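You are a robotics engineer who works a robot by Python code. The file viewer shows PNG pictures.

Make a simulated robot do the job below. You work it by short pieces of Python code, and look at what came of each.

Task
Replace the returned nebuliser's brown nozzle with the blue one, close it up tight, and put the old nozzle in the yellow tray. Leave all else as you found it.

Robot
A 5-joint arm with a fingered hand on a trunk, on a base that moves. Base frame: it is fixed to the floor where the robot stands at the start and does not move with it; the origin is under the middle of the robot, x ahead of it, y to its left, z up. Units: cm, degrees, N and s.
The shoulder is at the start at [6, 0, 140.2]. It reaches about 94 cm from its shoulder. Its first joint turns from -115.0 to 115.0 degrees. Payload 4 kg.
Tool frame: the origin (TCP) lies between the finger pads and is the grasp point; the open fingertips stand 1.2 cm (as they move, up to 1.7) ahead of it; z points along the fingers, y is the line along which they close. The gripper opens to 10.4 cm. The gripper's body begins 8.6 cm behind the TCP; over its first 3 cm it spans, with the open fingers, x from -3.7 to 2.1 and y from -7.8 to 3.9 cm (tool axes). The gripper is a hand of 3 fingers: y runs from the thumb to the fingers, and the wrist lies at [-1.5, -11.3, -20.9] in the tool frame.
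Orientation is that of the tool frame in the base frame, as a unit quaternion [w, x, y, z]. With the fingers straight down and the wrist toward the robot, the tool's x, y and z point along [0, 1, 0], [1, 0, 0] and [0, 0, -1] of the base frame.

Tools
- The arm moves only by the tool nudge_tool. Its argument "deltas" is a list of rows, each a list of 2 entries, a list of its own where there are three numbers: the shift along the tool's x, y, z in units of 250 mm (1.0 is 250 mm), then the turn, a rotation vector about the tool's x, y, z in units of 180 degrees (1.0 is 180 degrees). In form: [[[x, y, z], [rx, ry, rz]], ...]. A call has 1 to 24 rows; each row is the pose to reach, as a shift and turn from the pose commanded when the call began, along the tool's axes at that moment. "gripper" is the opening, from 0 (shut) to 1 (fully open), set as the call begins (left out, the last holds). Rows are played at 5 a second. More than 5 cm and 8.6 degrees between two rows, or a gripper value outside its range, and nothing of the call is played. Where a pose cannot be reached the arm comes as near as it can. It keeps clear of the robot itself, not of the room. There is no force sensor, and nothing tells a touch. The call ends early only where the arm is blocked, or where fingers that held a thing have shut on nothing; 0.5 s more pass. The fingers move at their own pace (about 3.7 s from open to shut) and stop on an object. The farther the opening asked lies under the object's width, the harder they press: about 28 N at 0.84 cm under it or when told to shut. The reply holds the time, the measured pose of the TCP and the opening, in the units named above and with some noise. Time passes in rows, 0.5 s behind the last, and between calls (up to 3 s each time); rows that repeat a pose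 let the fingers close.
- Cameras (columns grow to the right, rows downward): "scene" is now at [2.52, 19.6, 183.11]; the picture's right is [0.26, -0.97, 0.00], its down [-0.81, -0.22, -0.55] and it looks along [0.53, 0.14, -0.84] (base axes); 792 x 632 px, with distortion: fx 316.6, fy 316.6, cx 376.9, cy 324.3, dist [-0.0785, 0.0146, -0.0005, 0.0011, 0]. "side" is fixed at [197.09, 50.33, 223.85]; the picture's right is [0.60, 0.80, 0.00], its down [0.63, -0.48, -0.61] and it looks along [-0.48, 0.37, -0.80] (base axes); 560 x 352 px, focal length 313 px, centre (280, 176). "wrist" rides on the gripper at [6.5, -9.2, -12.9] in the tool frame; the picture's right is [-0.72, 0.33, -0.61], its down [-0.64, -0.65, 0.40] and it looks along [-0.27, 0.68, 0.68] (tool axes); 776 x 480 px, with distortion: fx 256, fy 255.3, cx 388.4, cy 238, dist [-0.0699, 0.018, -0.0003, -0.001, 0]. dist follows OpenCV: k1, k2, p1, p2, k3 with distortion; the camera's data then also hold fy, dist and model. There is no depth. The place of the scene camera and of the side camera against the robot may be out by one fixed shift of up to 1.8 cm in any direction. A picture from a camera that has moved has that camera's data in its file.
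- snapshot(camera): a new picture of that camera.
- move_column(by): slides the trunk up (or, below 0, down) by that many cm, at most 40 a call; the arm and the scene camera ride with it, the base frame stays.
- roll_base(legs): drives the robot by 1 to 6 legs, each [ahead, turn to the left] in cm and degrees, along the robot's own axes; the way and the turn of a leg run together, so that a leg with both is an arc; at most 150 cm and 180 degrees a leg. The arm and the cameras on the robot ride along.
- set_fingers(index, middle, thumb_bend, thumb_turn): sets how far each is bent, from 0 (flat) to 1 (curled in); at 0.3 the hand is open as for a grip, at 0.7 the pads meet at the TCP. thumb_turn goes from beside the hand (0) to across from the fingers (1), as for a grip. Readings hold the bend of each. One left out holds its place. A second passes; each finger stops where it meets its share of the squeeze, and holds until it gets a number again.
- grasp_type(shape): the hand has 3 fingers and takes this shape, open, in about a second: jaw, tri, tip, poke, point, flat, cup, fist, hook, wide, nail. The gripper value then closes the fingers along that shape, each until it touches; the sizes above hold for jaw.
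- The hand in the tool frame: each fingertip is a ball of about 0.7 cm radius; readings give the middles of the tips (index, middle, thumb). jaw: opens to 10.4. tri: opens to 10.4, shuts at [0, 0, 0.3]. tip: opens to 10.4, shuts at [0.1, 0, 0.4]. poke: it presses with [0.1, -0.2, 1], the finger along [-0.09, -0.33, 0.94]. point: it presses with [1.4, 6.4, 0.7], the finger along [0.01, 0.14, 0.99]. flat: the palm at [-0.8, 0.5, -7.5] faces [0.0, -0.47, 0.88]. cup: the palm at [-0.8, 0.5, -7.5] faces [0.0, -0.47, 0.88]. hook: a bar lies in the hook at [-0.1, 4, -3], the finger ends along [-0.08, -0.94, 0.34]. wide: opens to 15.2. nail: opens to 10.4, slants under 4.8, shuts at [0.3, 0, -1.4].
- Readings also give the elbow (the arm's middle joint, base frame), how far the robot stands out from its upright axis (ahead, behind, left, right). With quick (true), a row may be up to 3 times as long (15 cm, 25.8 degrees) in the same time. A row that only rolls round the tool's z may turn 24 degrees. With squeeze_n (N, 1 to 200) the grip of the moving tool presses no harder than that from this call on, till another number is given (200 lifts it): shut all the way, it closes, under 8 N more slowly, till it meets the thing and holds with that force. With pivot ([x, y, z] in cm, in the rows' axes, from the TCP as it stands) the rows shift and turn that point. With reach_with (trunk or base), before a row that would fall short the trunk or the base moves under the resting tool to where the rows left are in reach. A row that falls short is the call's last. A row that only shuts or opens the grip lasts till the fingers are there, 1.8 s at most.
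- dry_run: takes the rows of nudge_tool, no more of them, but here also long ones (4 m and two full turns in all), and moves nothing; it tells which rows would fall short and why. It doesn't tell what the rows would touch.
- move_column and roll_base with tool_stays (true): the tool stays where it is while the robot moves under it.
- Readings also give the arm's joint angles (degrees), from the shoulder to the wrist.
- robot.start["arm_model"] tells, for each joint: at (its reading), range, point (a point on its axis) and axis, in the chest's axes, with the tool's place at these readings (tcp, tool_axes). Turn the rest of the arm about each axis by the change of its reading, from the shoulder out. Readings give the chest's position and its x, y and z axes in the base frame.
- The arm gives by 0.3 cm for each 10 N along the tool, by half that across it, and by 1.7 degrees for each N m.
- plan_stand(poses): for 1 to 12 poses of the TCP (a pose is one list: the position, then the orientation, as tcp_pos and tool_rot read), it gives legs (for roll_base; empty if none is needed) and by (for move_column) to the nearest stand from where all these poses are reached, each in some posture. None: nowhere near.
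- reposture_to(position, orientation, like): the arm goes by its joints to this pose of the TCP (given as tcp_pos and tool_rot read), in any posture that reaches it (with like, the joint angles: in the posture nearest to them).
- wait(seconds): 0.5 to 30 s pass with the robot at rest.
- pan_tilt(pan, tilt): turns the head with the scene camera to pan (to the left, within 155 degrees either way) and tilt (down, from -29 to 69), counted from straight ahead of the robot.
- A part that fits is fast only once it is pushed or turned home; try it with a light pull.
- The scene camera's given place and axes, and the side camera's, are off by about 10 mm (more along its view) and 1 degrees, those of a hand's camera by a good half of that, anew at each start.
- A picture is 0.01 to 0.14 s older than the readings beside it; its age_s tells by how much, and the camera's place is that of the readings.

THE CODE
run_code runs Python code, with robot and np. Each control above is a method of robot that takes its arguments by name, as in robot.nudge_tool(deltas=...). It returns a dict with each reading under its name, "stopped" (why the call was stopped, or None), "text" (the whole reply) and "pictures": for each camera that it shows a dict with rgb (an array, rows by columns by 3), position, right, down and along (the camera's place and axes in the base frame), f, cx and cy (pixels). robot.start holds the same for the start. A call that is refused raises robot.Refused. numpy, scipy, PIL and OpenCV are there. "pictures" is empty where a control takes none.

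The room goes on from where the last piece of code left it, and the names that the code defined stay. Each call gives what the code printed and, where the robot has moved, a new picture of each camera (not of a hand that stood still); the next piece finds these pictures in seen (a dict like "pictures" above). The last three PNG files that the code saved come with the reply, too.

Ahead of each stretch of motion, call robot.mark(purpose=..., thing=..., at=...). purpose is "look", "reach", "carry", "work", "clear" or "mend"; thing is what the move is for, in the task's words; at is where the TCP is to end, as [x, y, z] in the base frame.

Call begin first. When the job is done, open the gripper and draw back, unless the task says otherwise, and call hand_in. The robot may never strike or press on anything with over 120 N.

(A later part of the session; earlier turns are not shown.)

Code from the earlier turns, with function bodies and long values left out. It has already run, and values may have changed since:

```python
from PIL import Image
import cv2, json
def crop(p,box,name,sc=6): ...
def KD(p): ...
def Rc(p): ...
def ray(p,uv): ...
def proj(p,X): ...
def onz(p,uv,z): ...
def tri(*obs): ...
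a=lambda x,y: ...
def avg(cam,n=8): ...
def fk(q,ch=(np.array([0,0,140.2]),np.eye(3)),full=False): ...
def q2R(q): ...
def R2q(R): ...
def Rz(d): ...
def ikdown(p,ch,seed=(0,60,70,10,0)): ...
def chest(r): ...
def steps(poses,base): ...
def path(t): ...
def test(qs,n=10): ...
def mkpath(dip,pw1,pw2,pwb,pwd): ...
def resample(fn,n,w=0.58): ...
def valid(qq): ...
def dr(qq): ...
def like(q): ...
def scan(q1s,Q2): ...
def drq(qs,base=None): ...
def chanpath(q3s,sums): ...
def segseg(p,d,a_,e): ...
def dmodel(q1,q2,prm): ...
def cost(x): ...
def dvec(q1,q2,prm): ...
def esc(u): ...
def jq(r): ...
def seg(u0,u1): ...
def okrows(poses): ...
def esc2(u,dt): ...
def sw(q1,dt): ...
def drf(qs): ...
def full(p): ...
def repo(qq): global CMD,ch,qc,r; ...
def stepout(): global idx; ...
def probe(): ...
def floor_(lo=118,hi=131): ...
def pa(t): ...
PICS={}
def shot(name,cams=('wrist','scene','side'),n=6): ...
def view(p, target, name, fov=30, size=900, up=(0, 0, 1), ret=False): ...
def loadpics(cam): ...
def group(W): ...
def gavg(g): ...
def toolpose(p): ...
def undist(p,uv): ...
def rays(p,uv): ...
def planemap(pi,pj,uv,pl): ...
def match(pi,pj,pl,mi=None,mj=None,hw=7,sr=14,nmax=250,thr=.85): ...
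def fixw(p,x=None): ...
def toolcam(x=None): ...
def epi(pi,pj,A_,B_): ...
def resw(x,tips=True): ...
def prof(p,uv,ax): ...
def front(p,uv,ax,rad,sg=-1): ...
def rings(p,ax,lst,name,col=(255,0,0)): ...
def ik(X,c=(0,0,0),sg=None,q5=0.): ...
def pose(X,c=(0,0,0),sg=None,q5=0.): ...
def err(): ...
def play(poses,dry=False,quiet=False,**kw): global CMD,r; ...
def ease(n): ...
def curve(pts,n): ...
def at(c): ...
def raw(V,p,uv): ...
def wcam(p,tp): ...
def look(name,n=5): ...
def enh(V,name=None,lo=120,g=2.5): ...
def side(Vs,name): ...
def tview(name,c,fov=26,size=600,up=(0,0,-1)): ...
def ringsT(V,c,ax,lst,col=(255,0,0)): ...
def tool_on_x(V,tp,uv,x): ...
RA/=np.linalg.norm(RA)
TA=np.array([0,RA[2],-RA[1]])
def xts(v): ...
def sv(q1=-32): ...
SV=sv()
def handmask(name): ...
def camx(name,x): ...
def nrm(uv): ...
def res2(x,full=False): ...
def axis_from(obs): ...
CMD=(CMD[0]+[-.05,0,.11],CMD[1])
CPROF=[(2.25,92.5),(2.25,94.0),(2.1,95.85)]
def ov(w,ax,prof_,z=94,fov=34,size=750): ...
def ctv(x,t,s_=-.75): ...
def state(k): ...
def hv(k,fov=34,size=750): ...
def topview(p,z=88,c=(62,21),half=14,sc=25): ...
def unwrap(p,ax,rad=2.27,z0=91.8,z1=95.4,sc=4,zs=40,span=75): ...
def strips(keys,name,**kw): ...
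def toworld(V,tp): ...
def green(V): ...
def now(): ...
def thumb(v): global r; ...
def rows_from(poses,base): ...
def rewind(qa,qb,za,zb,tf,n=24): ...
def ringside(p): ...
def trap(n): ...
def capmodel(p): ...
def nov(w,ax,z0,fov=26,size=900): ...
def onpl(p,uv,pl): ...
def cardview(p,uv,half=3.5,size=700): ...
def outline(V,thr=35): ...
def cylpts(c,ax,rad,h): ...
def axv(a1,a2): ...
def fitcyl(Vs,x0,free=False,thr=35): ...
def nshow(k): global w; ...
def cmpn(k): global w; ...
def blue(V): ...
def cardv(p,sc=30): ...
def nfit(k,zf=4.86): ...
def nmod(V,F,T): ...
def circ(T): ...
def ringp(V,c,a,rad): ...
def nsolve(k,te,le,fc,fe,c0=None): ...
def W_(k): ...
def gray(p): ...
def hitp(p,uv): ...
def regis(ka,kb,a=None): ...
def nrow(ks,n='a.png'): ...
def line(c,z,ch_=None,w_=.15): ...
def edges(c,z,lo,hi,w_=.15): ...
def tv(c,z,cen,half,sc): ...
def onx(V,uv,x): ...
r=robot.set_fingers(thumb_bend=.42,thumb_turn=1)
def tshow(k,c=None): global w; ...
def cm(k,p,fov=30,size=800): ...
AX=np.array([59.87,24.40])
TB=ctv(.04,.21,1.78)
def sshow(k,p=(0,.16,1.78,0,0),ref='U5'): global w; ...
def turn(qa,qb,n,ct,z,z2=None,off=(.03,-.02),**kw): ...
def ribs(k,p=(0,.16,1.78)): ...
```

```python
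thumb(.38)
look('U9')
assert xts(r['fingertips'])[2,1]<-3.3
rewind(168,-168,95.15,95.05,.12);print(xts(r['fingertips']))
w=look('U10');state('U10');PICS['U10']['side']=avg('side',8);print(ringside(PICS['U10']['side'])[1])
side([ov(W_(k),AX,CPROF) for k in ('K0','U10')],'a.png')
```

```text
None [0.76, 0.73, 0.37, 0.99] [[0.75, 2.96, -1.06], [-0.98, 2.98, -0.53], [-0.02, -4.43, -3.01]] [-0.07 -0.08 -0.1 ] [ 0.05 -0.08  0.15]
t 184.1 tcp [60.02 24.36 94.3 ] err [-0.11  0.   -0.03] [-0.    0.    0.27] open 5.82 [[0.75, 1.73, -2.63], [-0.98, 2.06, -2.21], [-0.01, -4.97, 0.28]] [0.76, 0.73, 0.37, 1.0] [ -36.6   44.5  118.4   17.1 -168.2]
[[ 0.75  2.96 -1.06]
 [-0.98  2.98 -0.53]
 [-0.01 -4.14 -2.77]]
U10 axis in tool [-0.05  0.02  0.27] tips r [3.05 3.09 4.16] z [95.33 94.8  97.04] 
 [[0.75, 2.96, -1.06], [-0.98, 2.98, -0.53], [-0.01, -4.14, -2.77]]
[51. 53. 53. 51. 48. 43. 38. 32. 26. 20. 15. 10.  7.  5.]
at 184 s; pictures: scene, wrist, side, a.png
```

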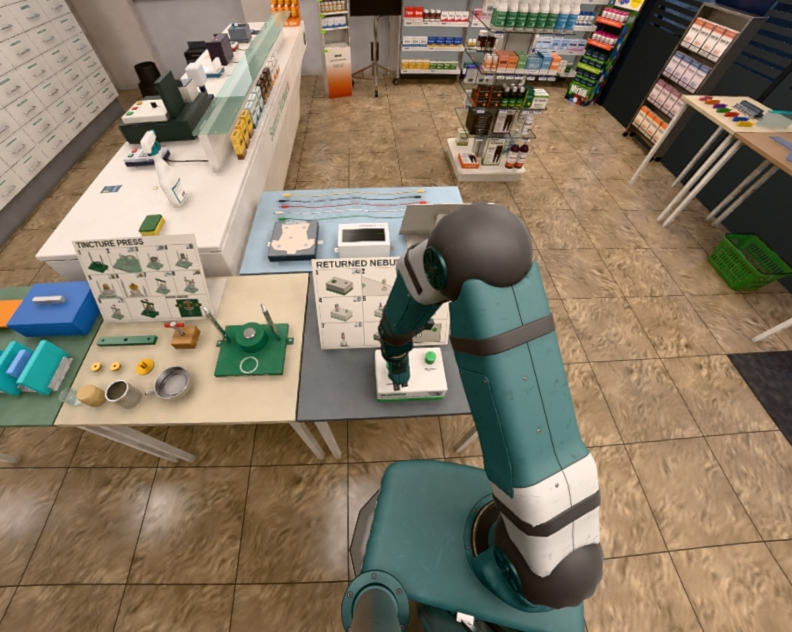

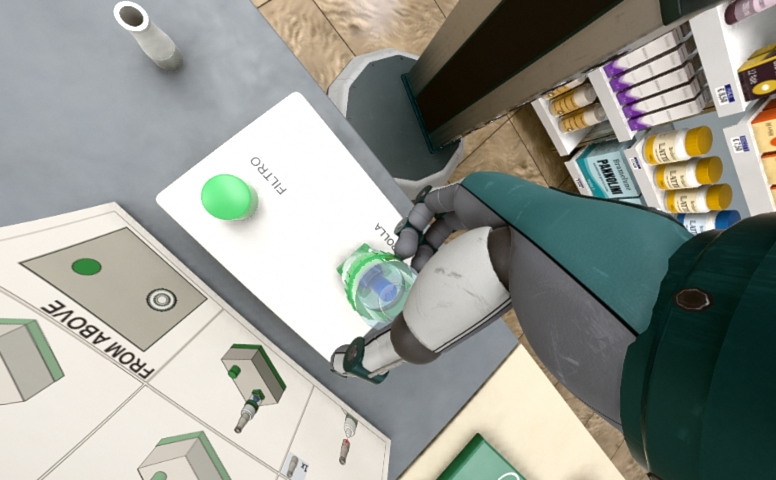

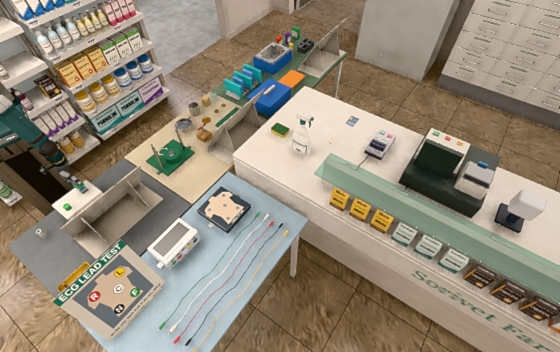

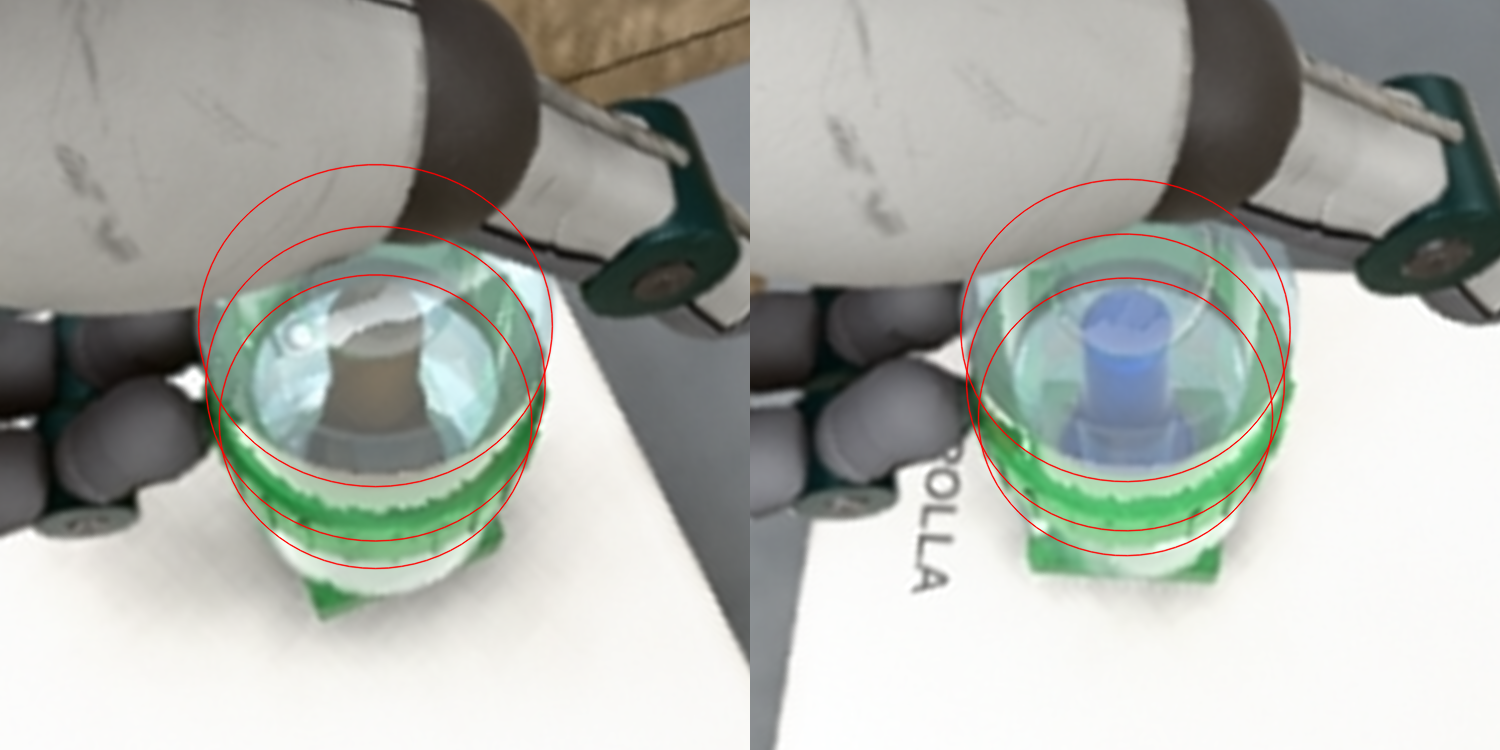

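```python
CT=ctv(.0,.22)
play([pose([*(AX+[.08,0]),95.0],CT,SV,-168)],squeeze_n=13)
thumb(.75);look('U11')
turn(-168,12,24,CT,95.0,94.72,dry=True,quick=True)
sshow('U12',(0,.2,1.45,0,0),'U11');state('U12')
Image.fromarray(np.vstack([ribs(k,(0,.2,1.45)) for k in ('U10','U11','U12')])).save('c.png')
side([topview(W_(k)) for k in ('U7','U12')],'b.png')
```

```text
t 184.5 tcp [60.15 24.49 94.25] err [-0.19 -0.01 -0.12] [-0.    0.    0.14] open 5.82 [[0.75, 1.73, -2.63], [-0.98, 2.06, -2.21], [-0.01, -4.97, 0.28]] [0.76, 0.73, 0.37, 1.0] [ -36.7   44.8  118.1   17.1 -168. ]
None [0.75, 0.73, 0.64, 1.0] [[0.83, 3.12, -0.9], [-0.96, 2.94, -0.51], [-0.38, -2.67, -1.37]] [-0.08  0.07  0.  ] [-0.    0.    0.14]
t 190.9 tcp [59.69 24.31 93.97] err [-0.03 -0.02  0.1 ] [ 0.2  -0.34  0.32] open 4.41 [[0.83, 1.95, -2.6], [-0.94, 2.26, -2.24], [-0.45, -2.99, 0.54]] [0.75, 0.73, 0.65, 1.0] [-30.9  49.3 106.1  24.2  11.7]
bottom [59.86 24.4  92.29] [[0.83, 3.12, -0.9], [-0.94, 3.15, -0.43], [-0.45, -2.71, -1.37]]
U12 axis in tool [0.04 0.23 0.07] tips r [2.99 3.07 3.  ] z [94.99 94.52 95.42] 
 [[0.83, 3.12, -0.9], [-0.94, 3.15, -0.43], [-0.45, -2.71, -1.37]]
at 191 s; pictures: scene, wrist, side, a.png, c.png, b.png
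```

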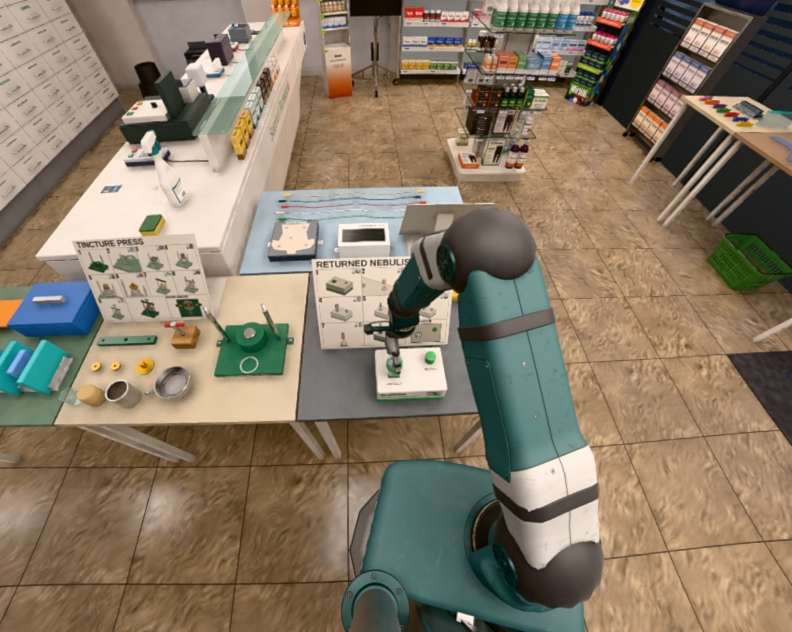

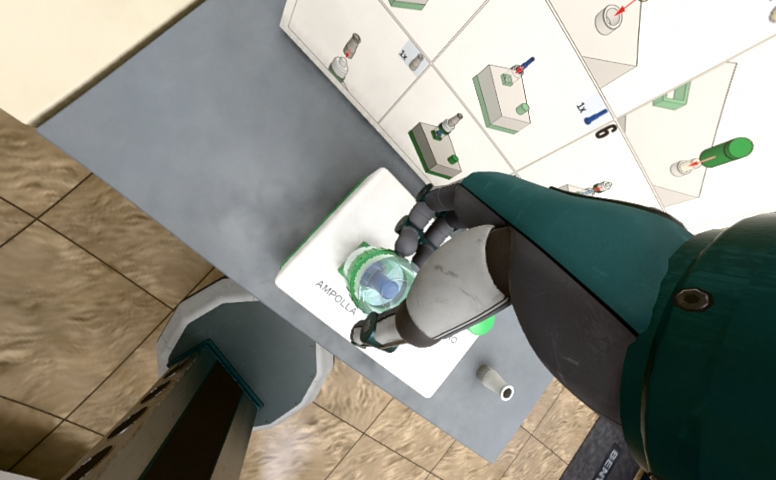

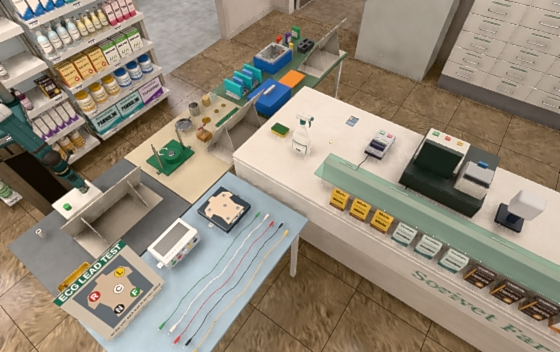

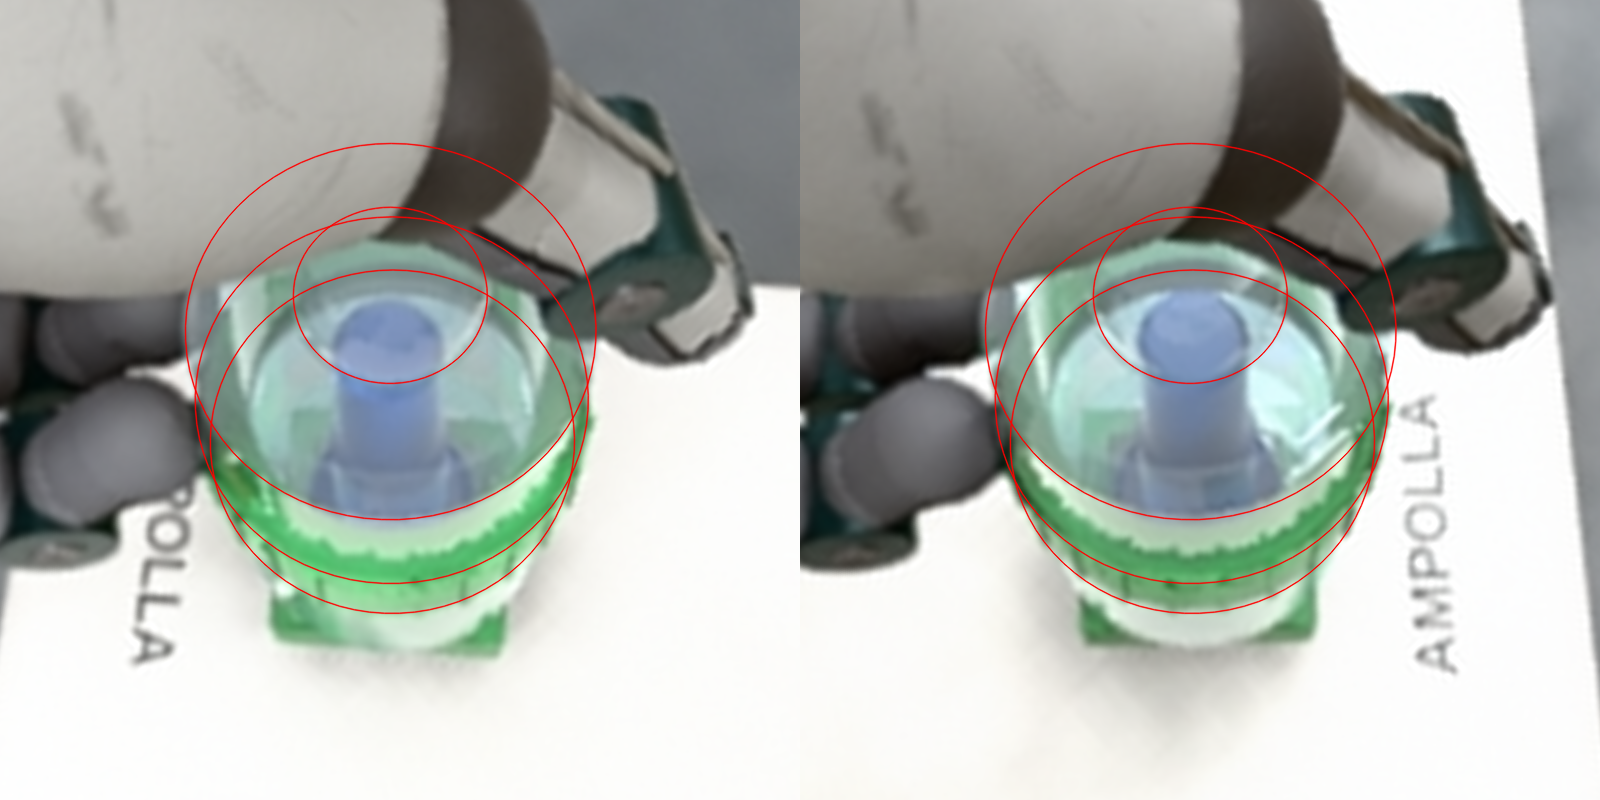

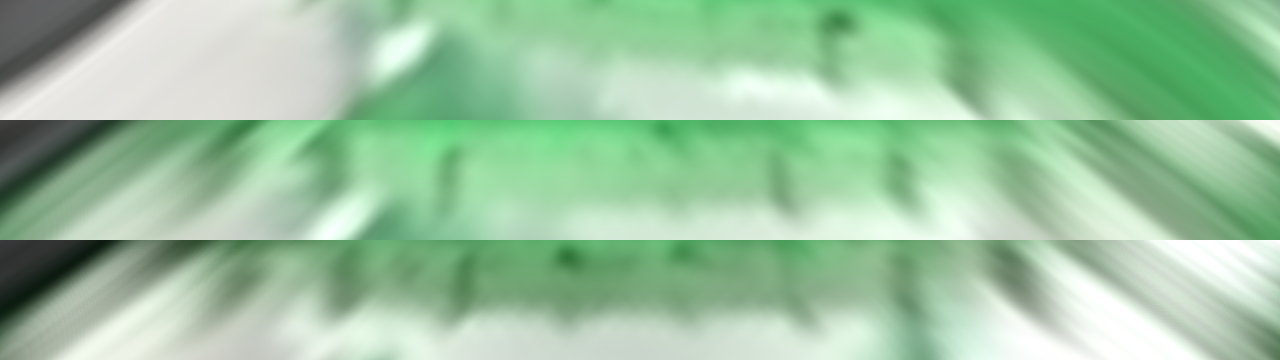

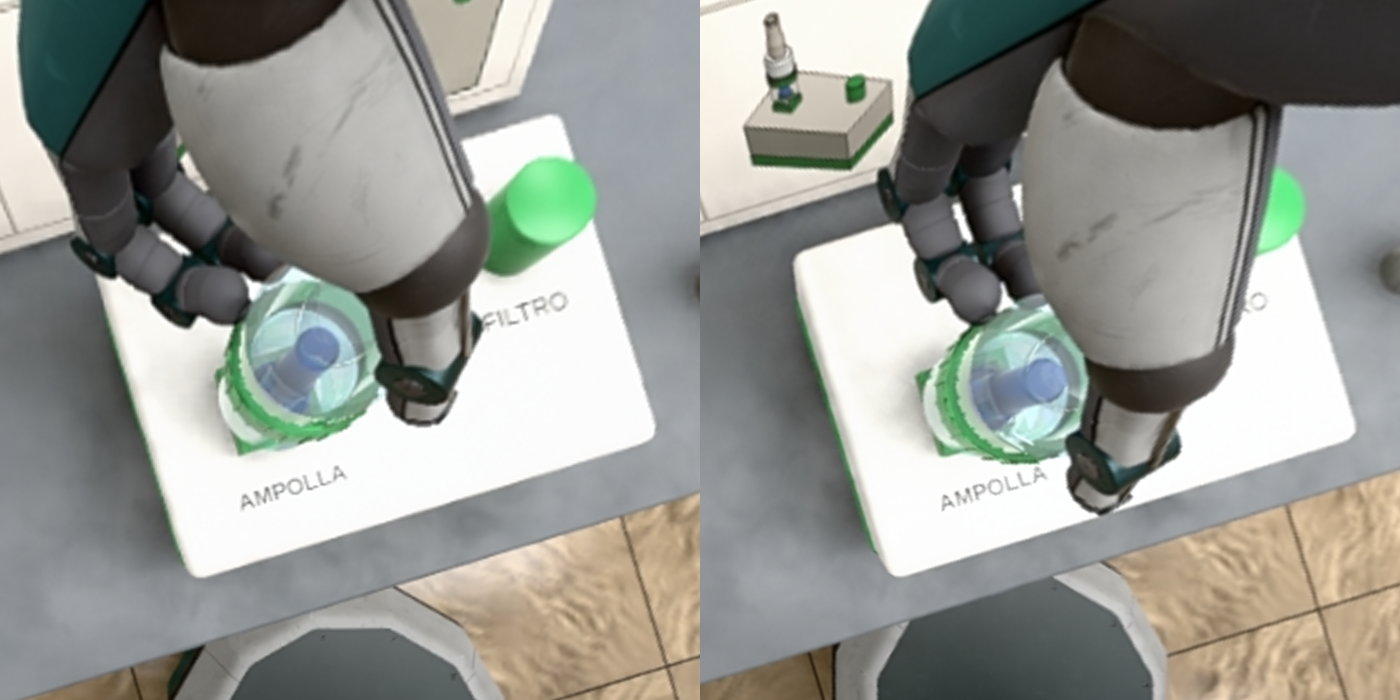

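```python
turn(12,49,7,CT,94.72,94.68,squeeze_n=20)
def chk(k,ref):
    sshow(k,(0,.2,1.45,0,0),ref);state(k)
    Image.fromarray(np.vstack([ribs(j,(0,.2,1.45)) for j in (ref,k)]+[cv2.resize(unwrap(W_(j),AX),(1280,144)) for j in (ref,k)])).save('c.png')
    side([topview(W_(j)) for j in (ref,k)],'b.png')
chk('U13','U12')
```

```text
t 192.8 tcp [59.69 24.45 93.93] err [-0.08 -0.18  0.04] [ 0.14 -0.26  0.56] open 4.41 [[0.83, 1.95, -2.6], [-1.04, 1.96, -2.21], [-0.41, -2.98, 0.56]] [0.75, 0.73, 0.65, 1.0] [-29.   47.8 110.4  21.5  48.3]
bottom [59.84 24.24 92.19] [[0.83, 3.12, -0.9], [-1.04, 2.9, -0.59], [-0.41, -2.72, -1.35]]
U13 axis in tool [ 0.21  0.2  -0.03] tips r [2.99 2.97 2.98] z [94.88 94.56 95.3 ] 
 [[0.83, 3.12, -0.9], [-1.04, 2.9, -0.59], [-0.41, -2.72, -1.35]]
at 193 s; pictures: scene, wrist, side, a.png, c.png, b.png
```

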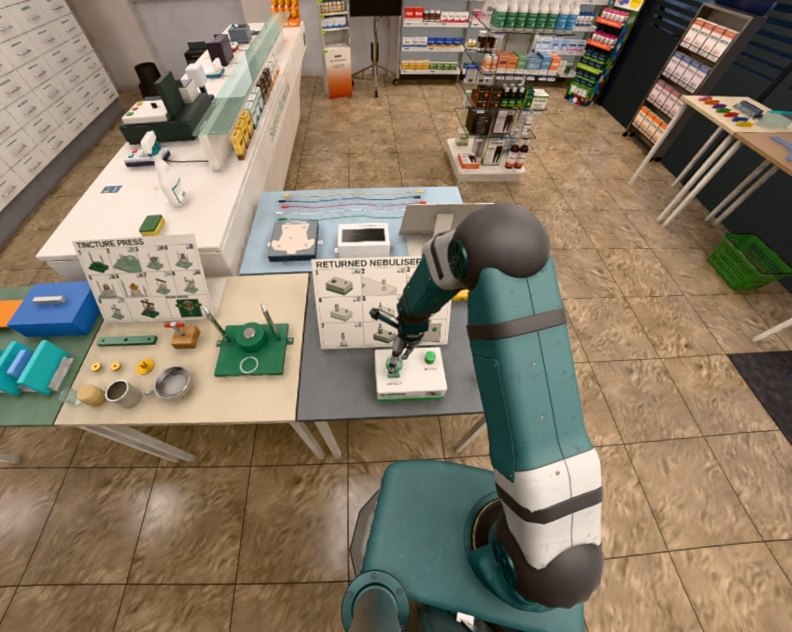

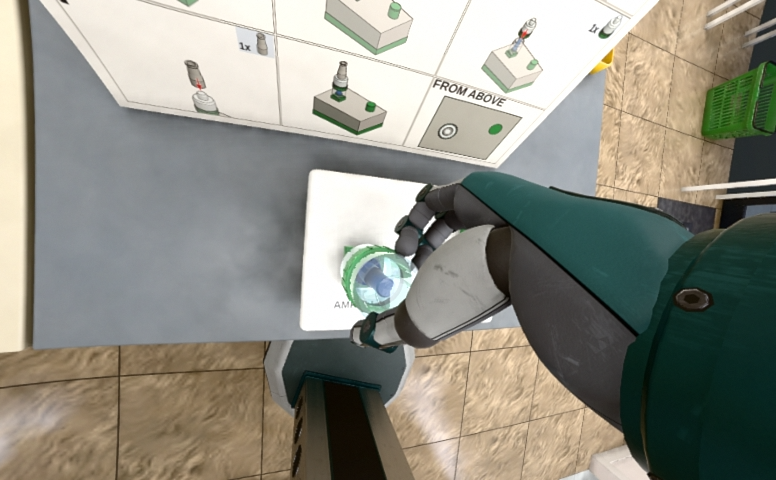

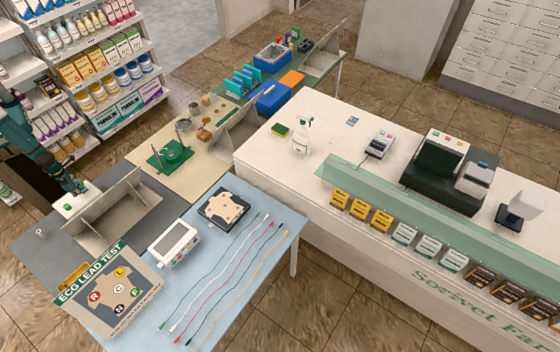

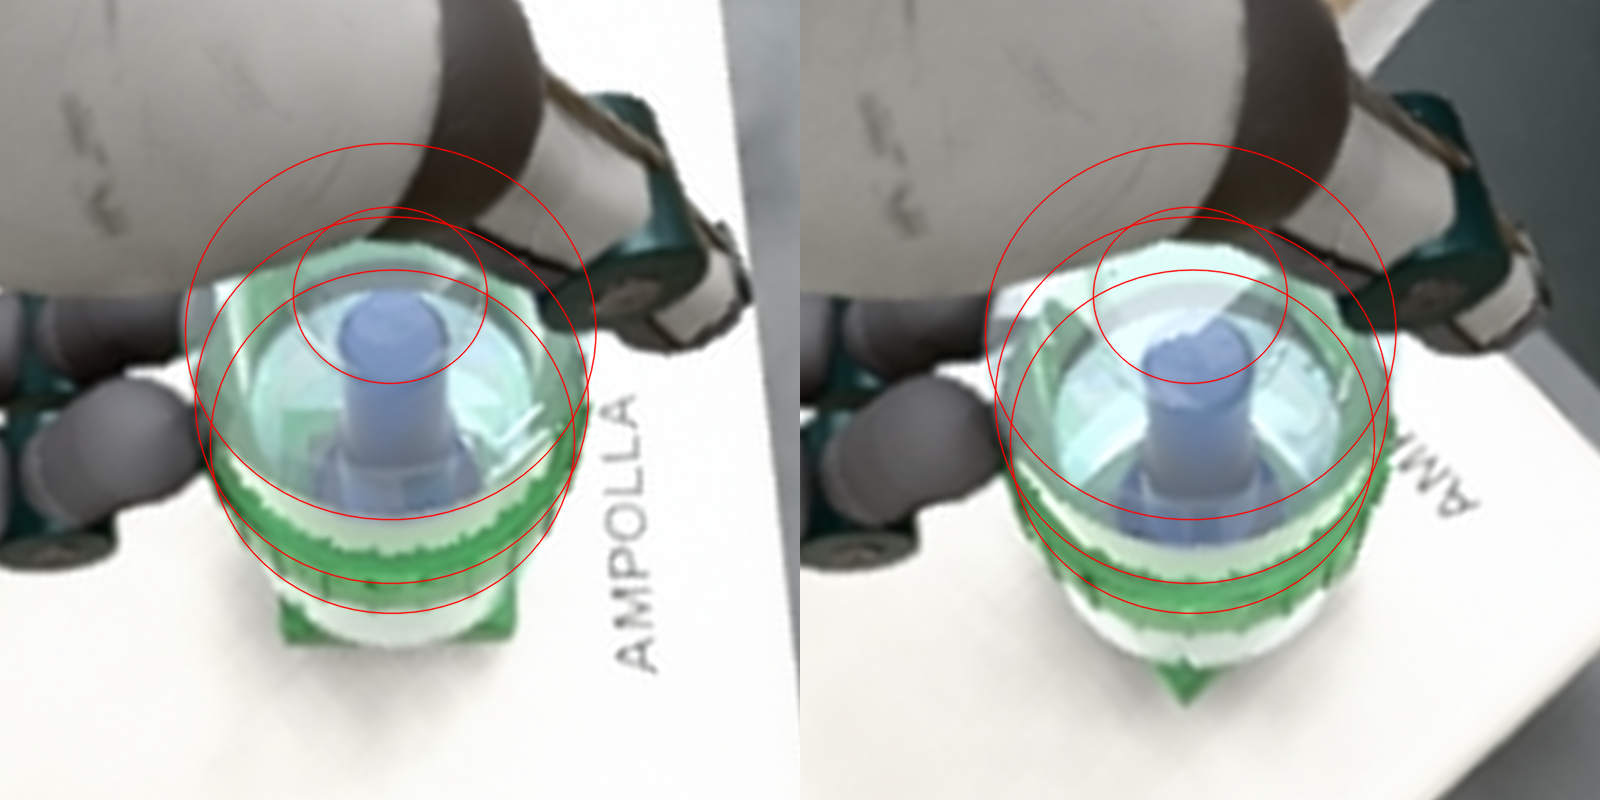

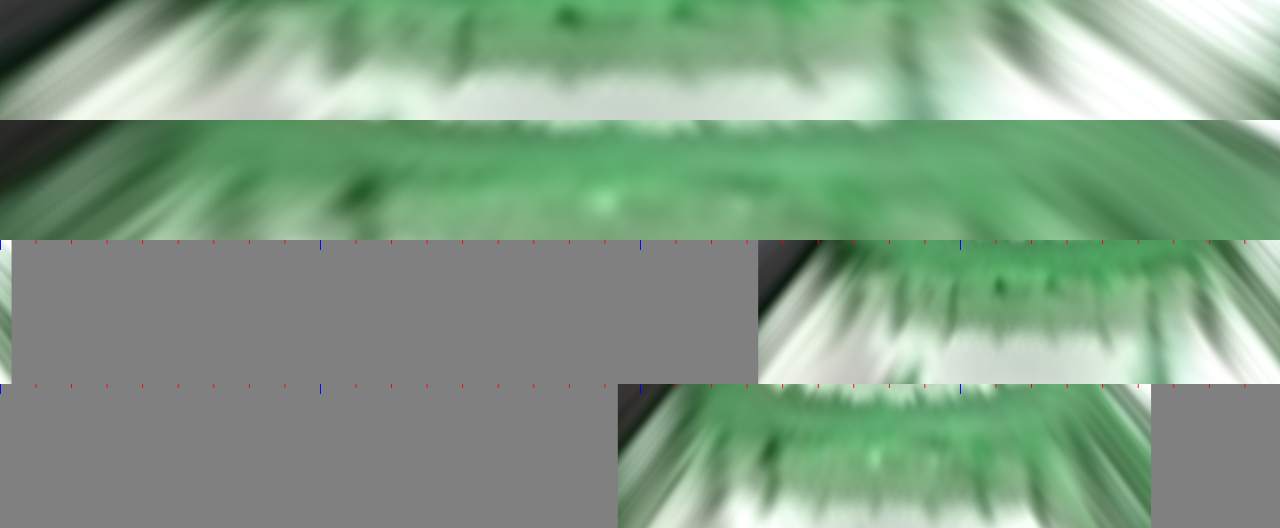

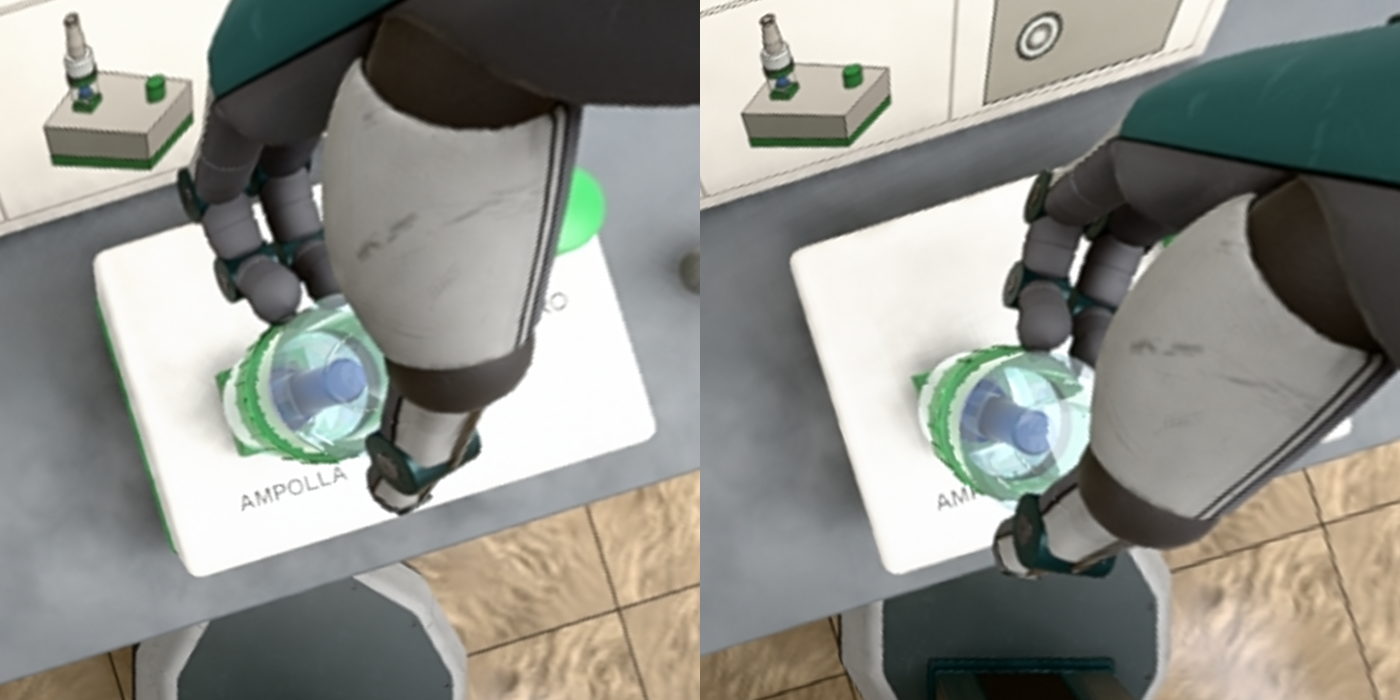

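```python
CT=ctv(.08,.28)
play([pose([*(AX+[.03,0]),94.7],CT,SV,49)],squeeze_n=200)
thumb(.8);look('U14')
turn(49,60,5,CT,94.72,94.72)
chk('U15','U14')
```

```text
t 193.5 tcp [59.61 24.42 93.95] err [-0.06 -0.18 -0.01] [ 0.1  -0.17  0.14] open 4.41 [[0.83, 1.95, -2.6], [-1.04, 1.96, -2.21], [-0.43, -2.99, 0.42]] [0.75, 0.73, 0.65, 1.0] [-29.   47.8 110.5  21.5  48.7]
None [0.75, 0.73, 0.64, 1.0] [[0.76, 3.21, -0.81], [-1.01, 3.06, -0.45], [-0.3, -2.43, -1.22]] [-0.1  -0.11  0.08] [ 0.19 -0.35  0.34]
t 195.7 tcp [59.62 24.46 93.97] err [-0.07 -0.04  0.11] [ 0.14 -0.26  1.01] open 4.26 [[0.76, 2.07, -2.58], [-1.01, 2.17, -2.2], [-0.84, -2.64, 0.36]] [0.75, 0.73, 0.64, 1.0] [-29.   47.1 111.9  20.7  59. ]
bottom [59.75 24.35 92.3 ] [[0.76, 3.21, -0.81], [-1.01, 3.06, -0.45], [-0.84, -2.33, -1.3]]
U15 axis in tool [0.15 0.29 0.08] tips r [2.98 3.   2.8 ] z [94.9  94.53 95.37] 
 [[0.76, 3.21, -0.81], [-1.01, 3.06, -0.45], [-0.84, -2.33, -1.3]]
at 196 s; pictures: scene, wrist, side, a.png, c.png, b.png
```

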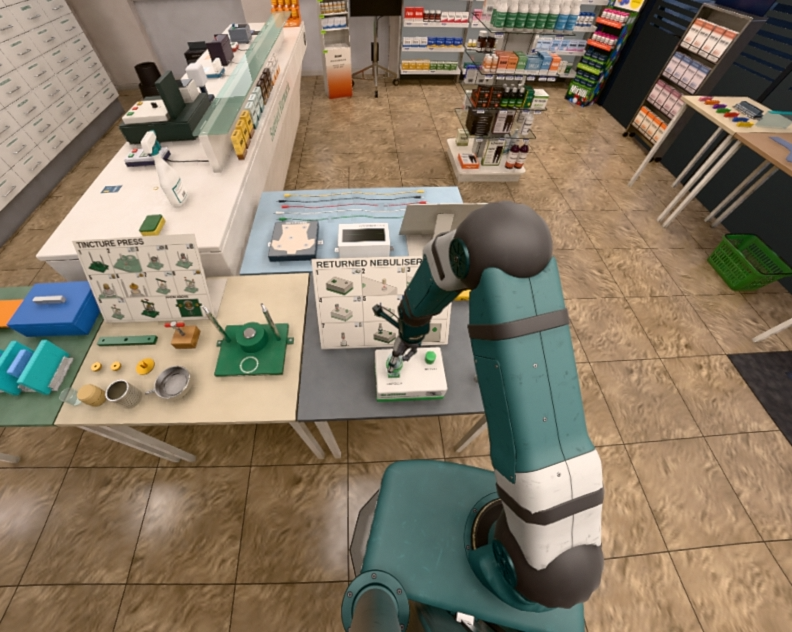

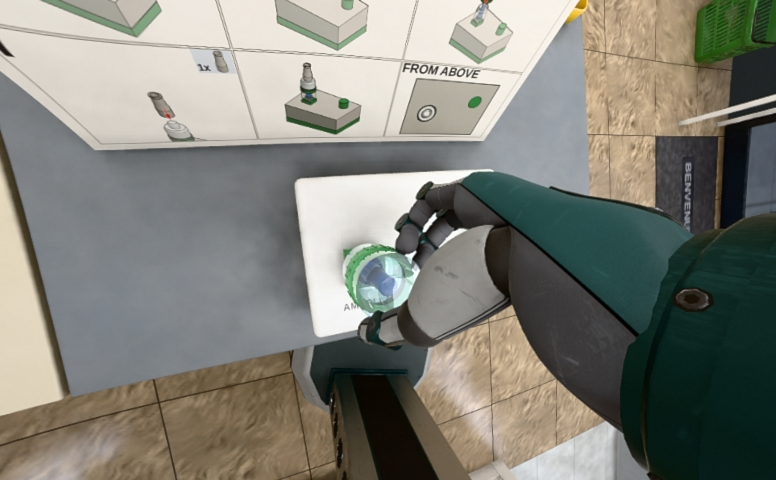

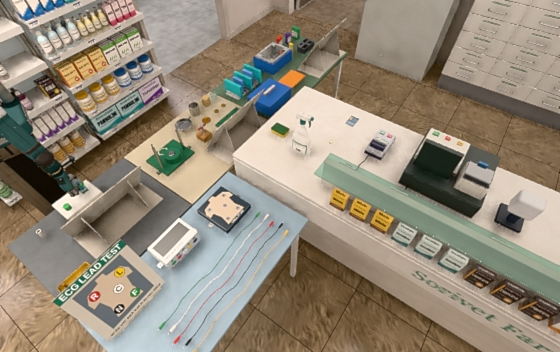

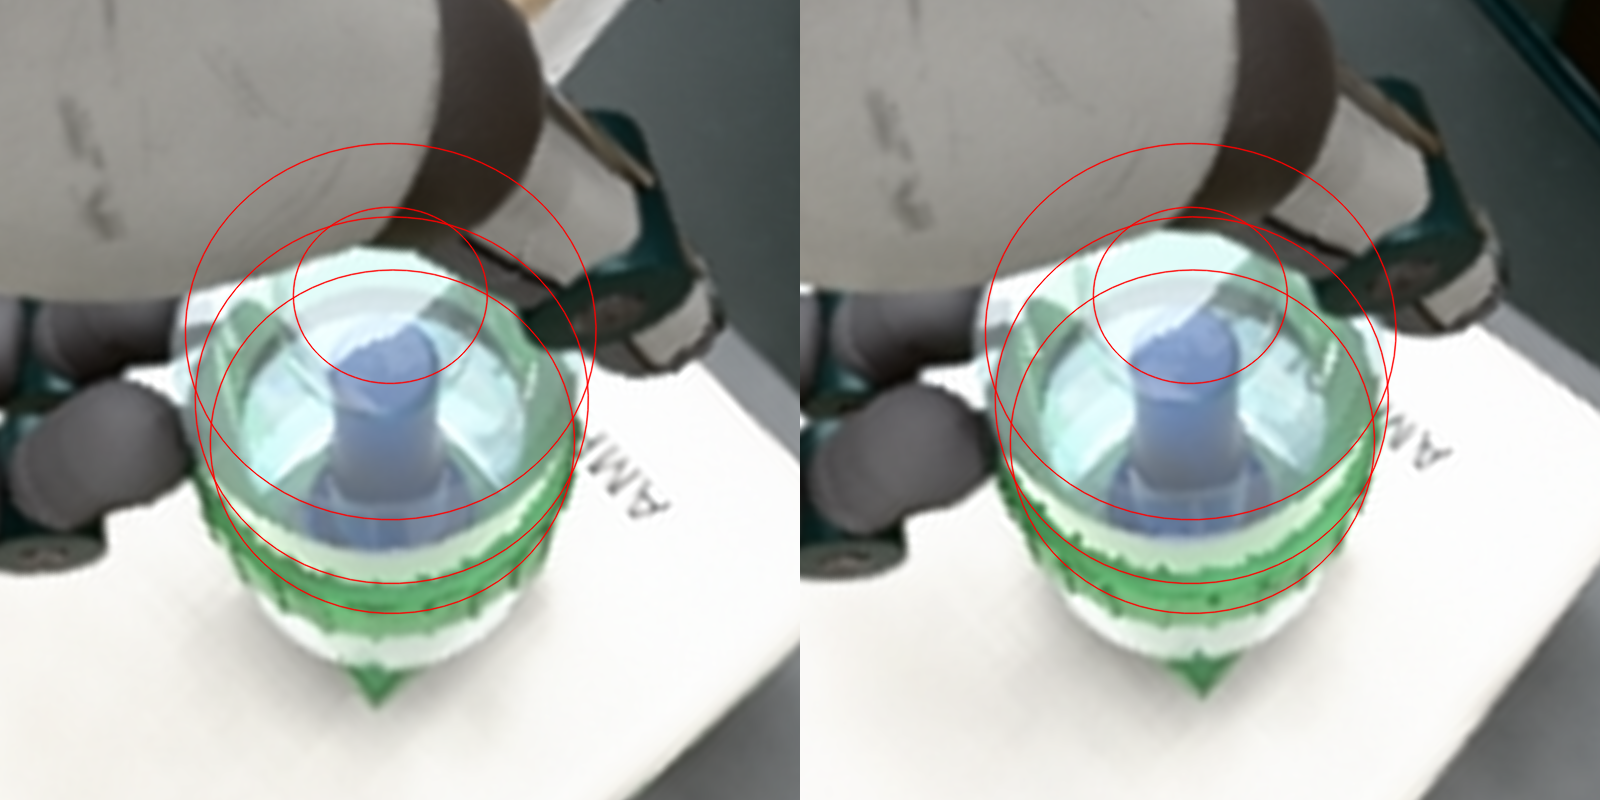

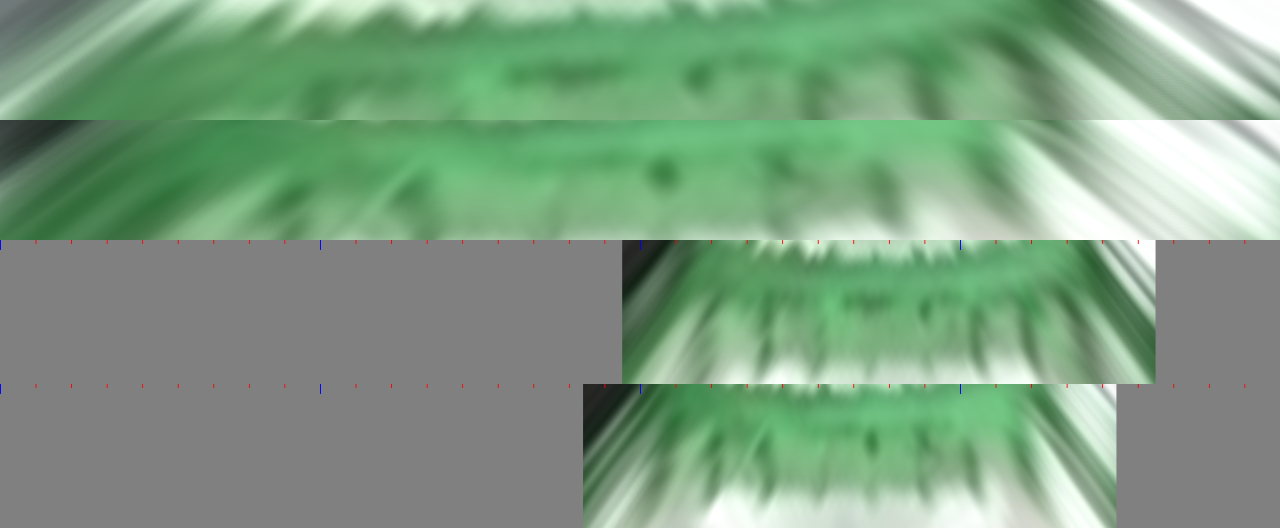

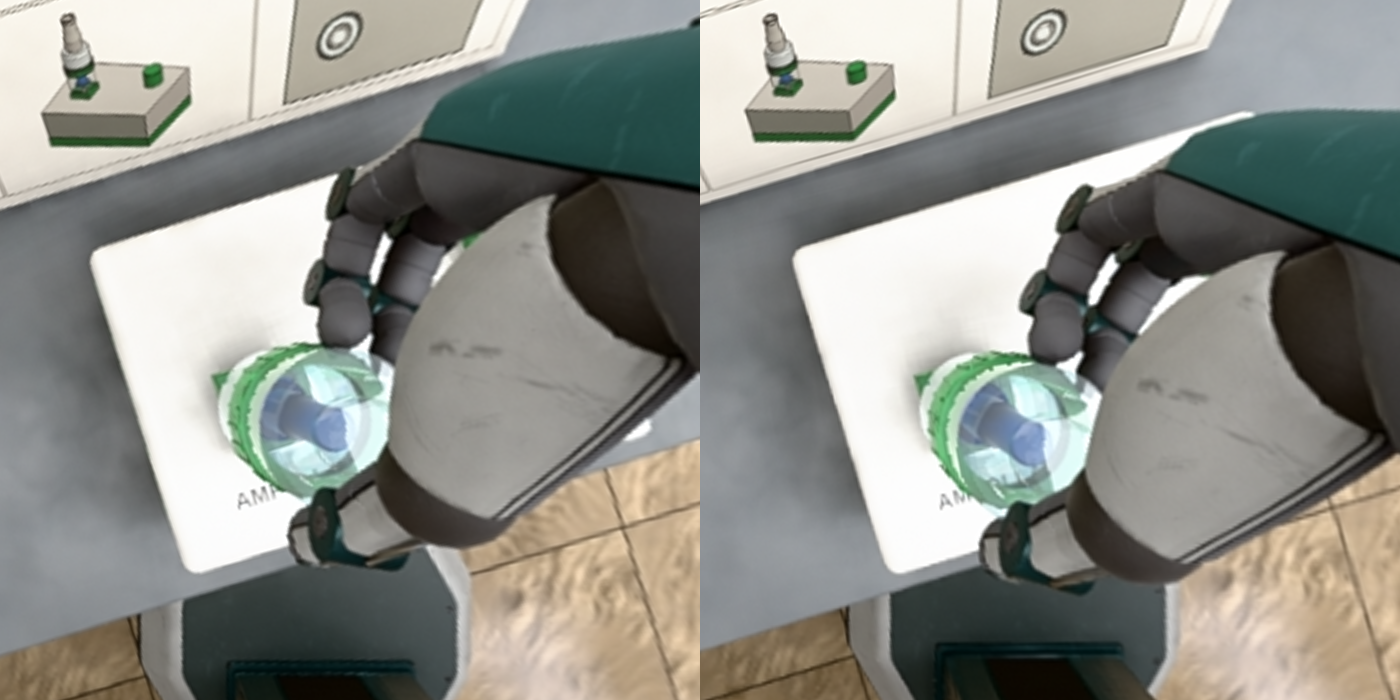

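```python
robot.mark(purpose='clear',thing="nebuliser's screw top",at=[60.5,23,101])
thumb(.38);look('U16')
X0=at(CT);u=CMD[1]@TA
C=curve([X0,X0+u*.5+[0,0,1.2],X0+u*.6+[0,0,4.5],[61.5,22,102.5]],7);e_=np.array([0,0.02,.16,.38,.62,.84,1])
ps=[pose(c,CT,SV,60-30*e) for c,e in zip(C,e_)];print(steps(ps,CMD).max(0))
play(ps,dry=True)
look('U17');PICS['U17']['side']=avg('side',10)
for k in ('A','U10','U17'): print(ringside(PICS[k]['side'])[1])
side([ringside(PICS[k]['side'])[0] for k in ('A','U17')],'b.png')
side([ov(W_(k),AX,CPROF,size=600) for k in ('K0','U16','U17')],'a.png')
Image.fromarray(np.vstack([unwrap(W_(j),AX) for j in ('E','J','K0','U15','U16','U17')])).save('c.png')
```

```text
None [0.74, 0.72, 0.38, 1.0] [[0.76, 3.21, -0.81], [-1.01, 3.06, -0.45], [-0.04, -4.27, -2.91]] [ 0.03  0.03 -0.06] [-0.    0.    0.21]
[1.68 6.64]
t 198.7 tcp [ 61.22  21.94 101.75] err [ 0.12  0.02 -0.12] [-0.05  0.09  0.27] open 6.1 [[0.76, 2.07, -2.58], [-1.01, 2.17, -2.2], [-0.04, -4.9, 0.31]] [0.74, 0.72, 0.4, 0.99] [-26.   38.3 109.9  31.9  29.7]
[59. 62. 63. 63. 61. 58. 54. 49. 43. 37. 31. 26. 21. 17.]
[51. 53. 53. 51. 48. 43. 38. 32. 26. 20. 15. 10.  7.  5.]
[57. 59. 60. 59. 57. 53. 48. 42. 36. 29. 24. 18. 14. 10.]
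at 199 s; pictures: scene, wrist, side, b.png, a.png, c.png
```

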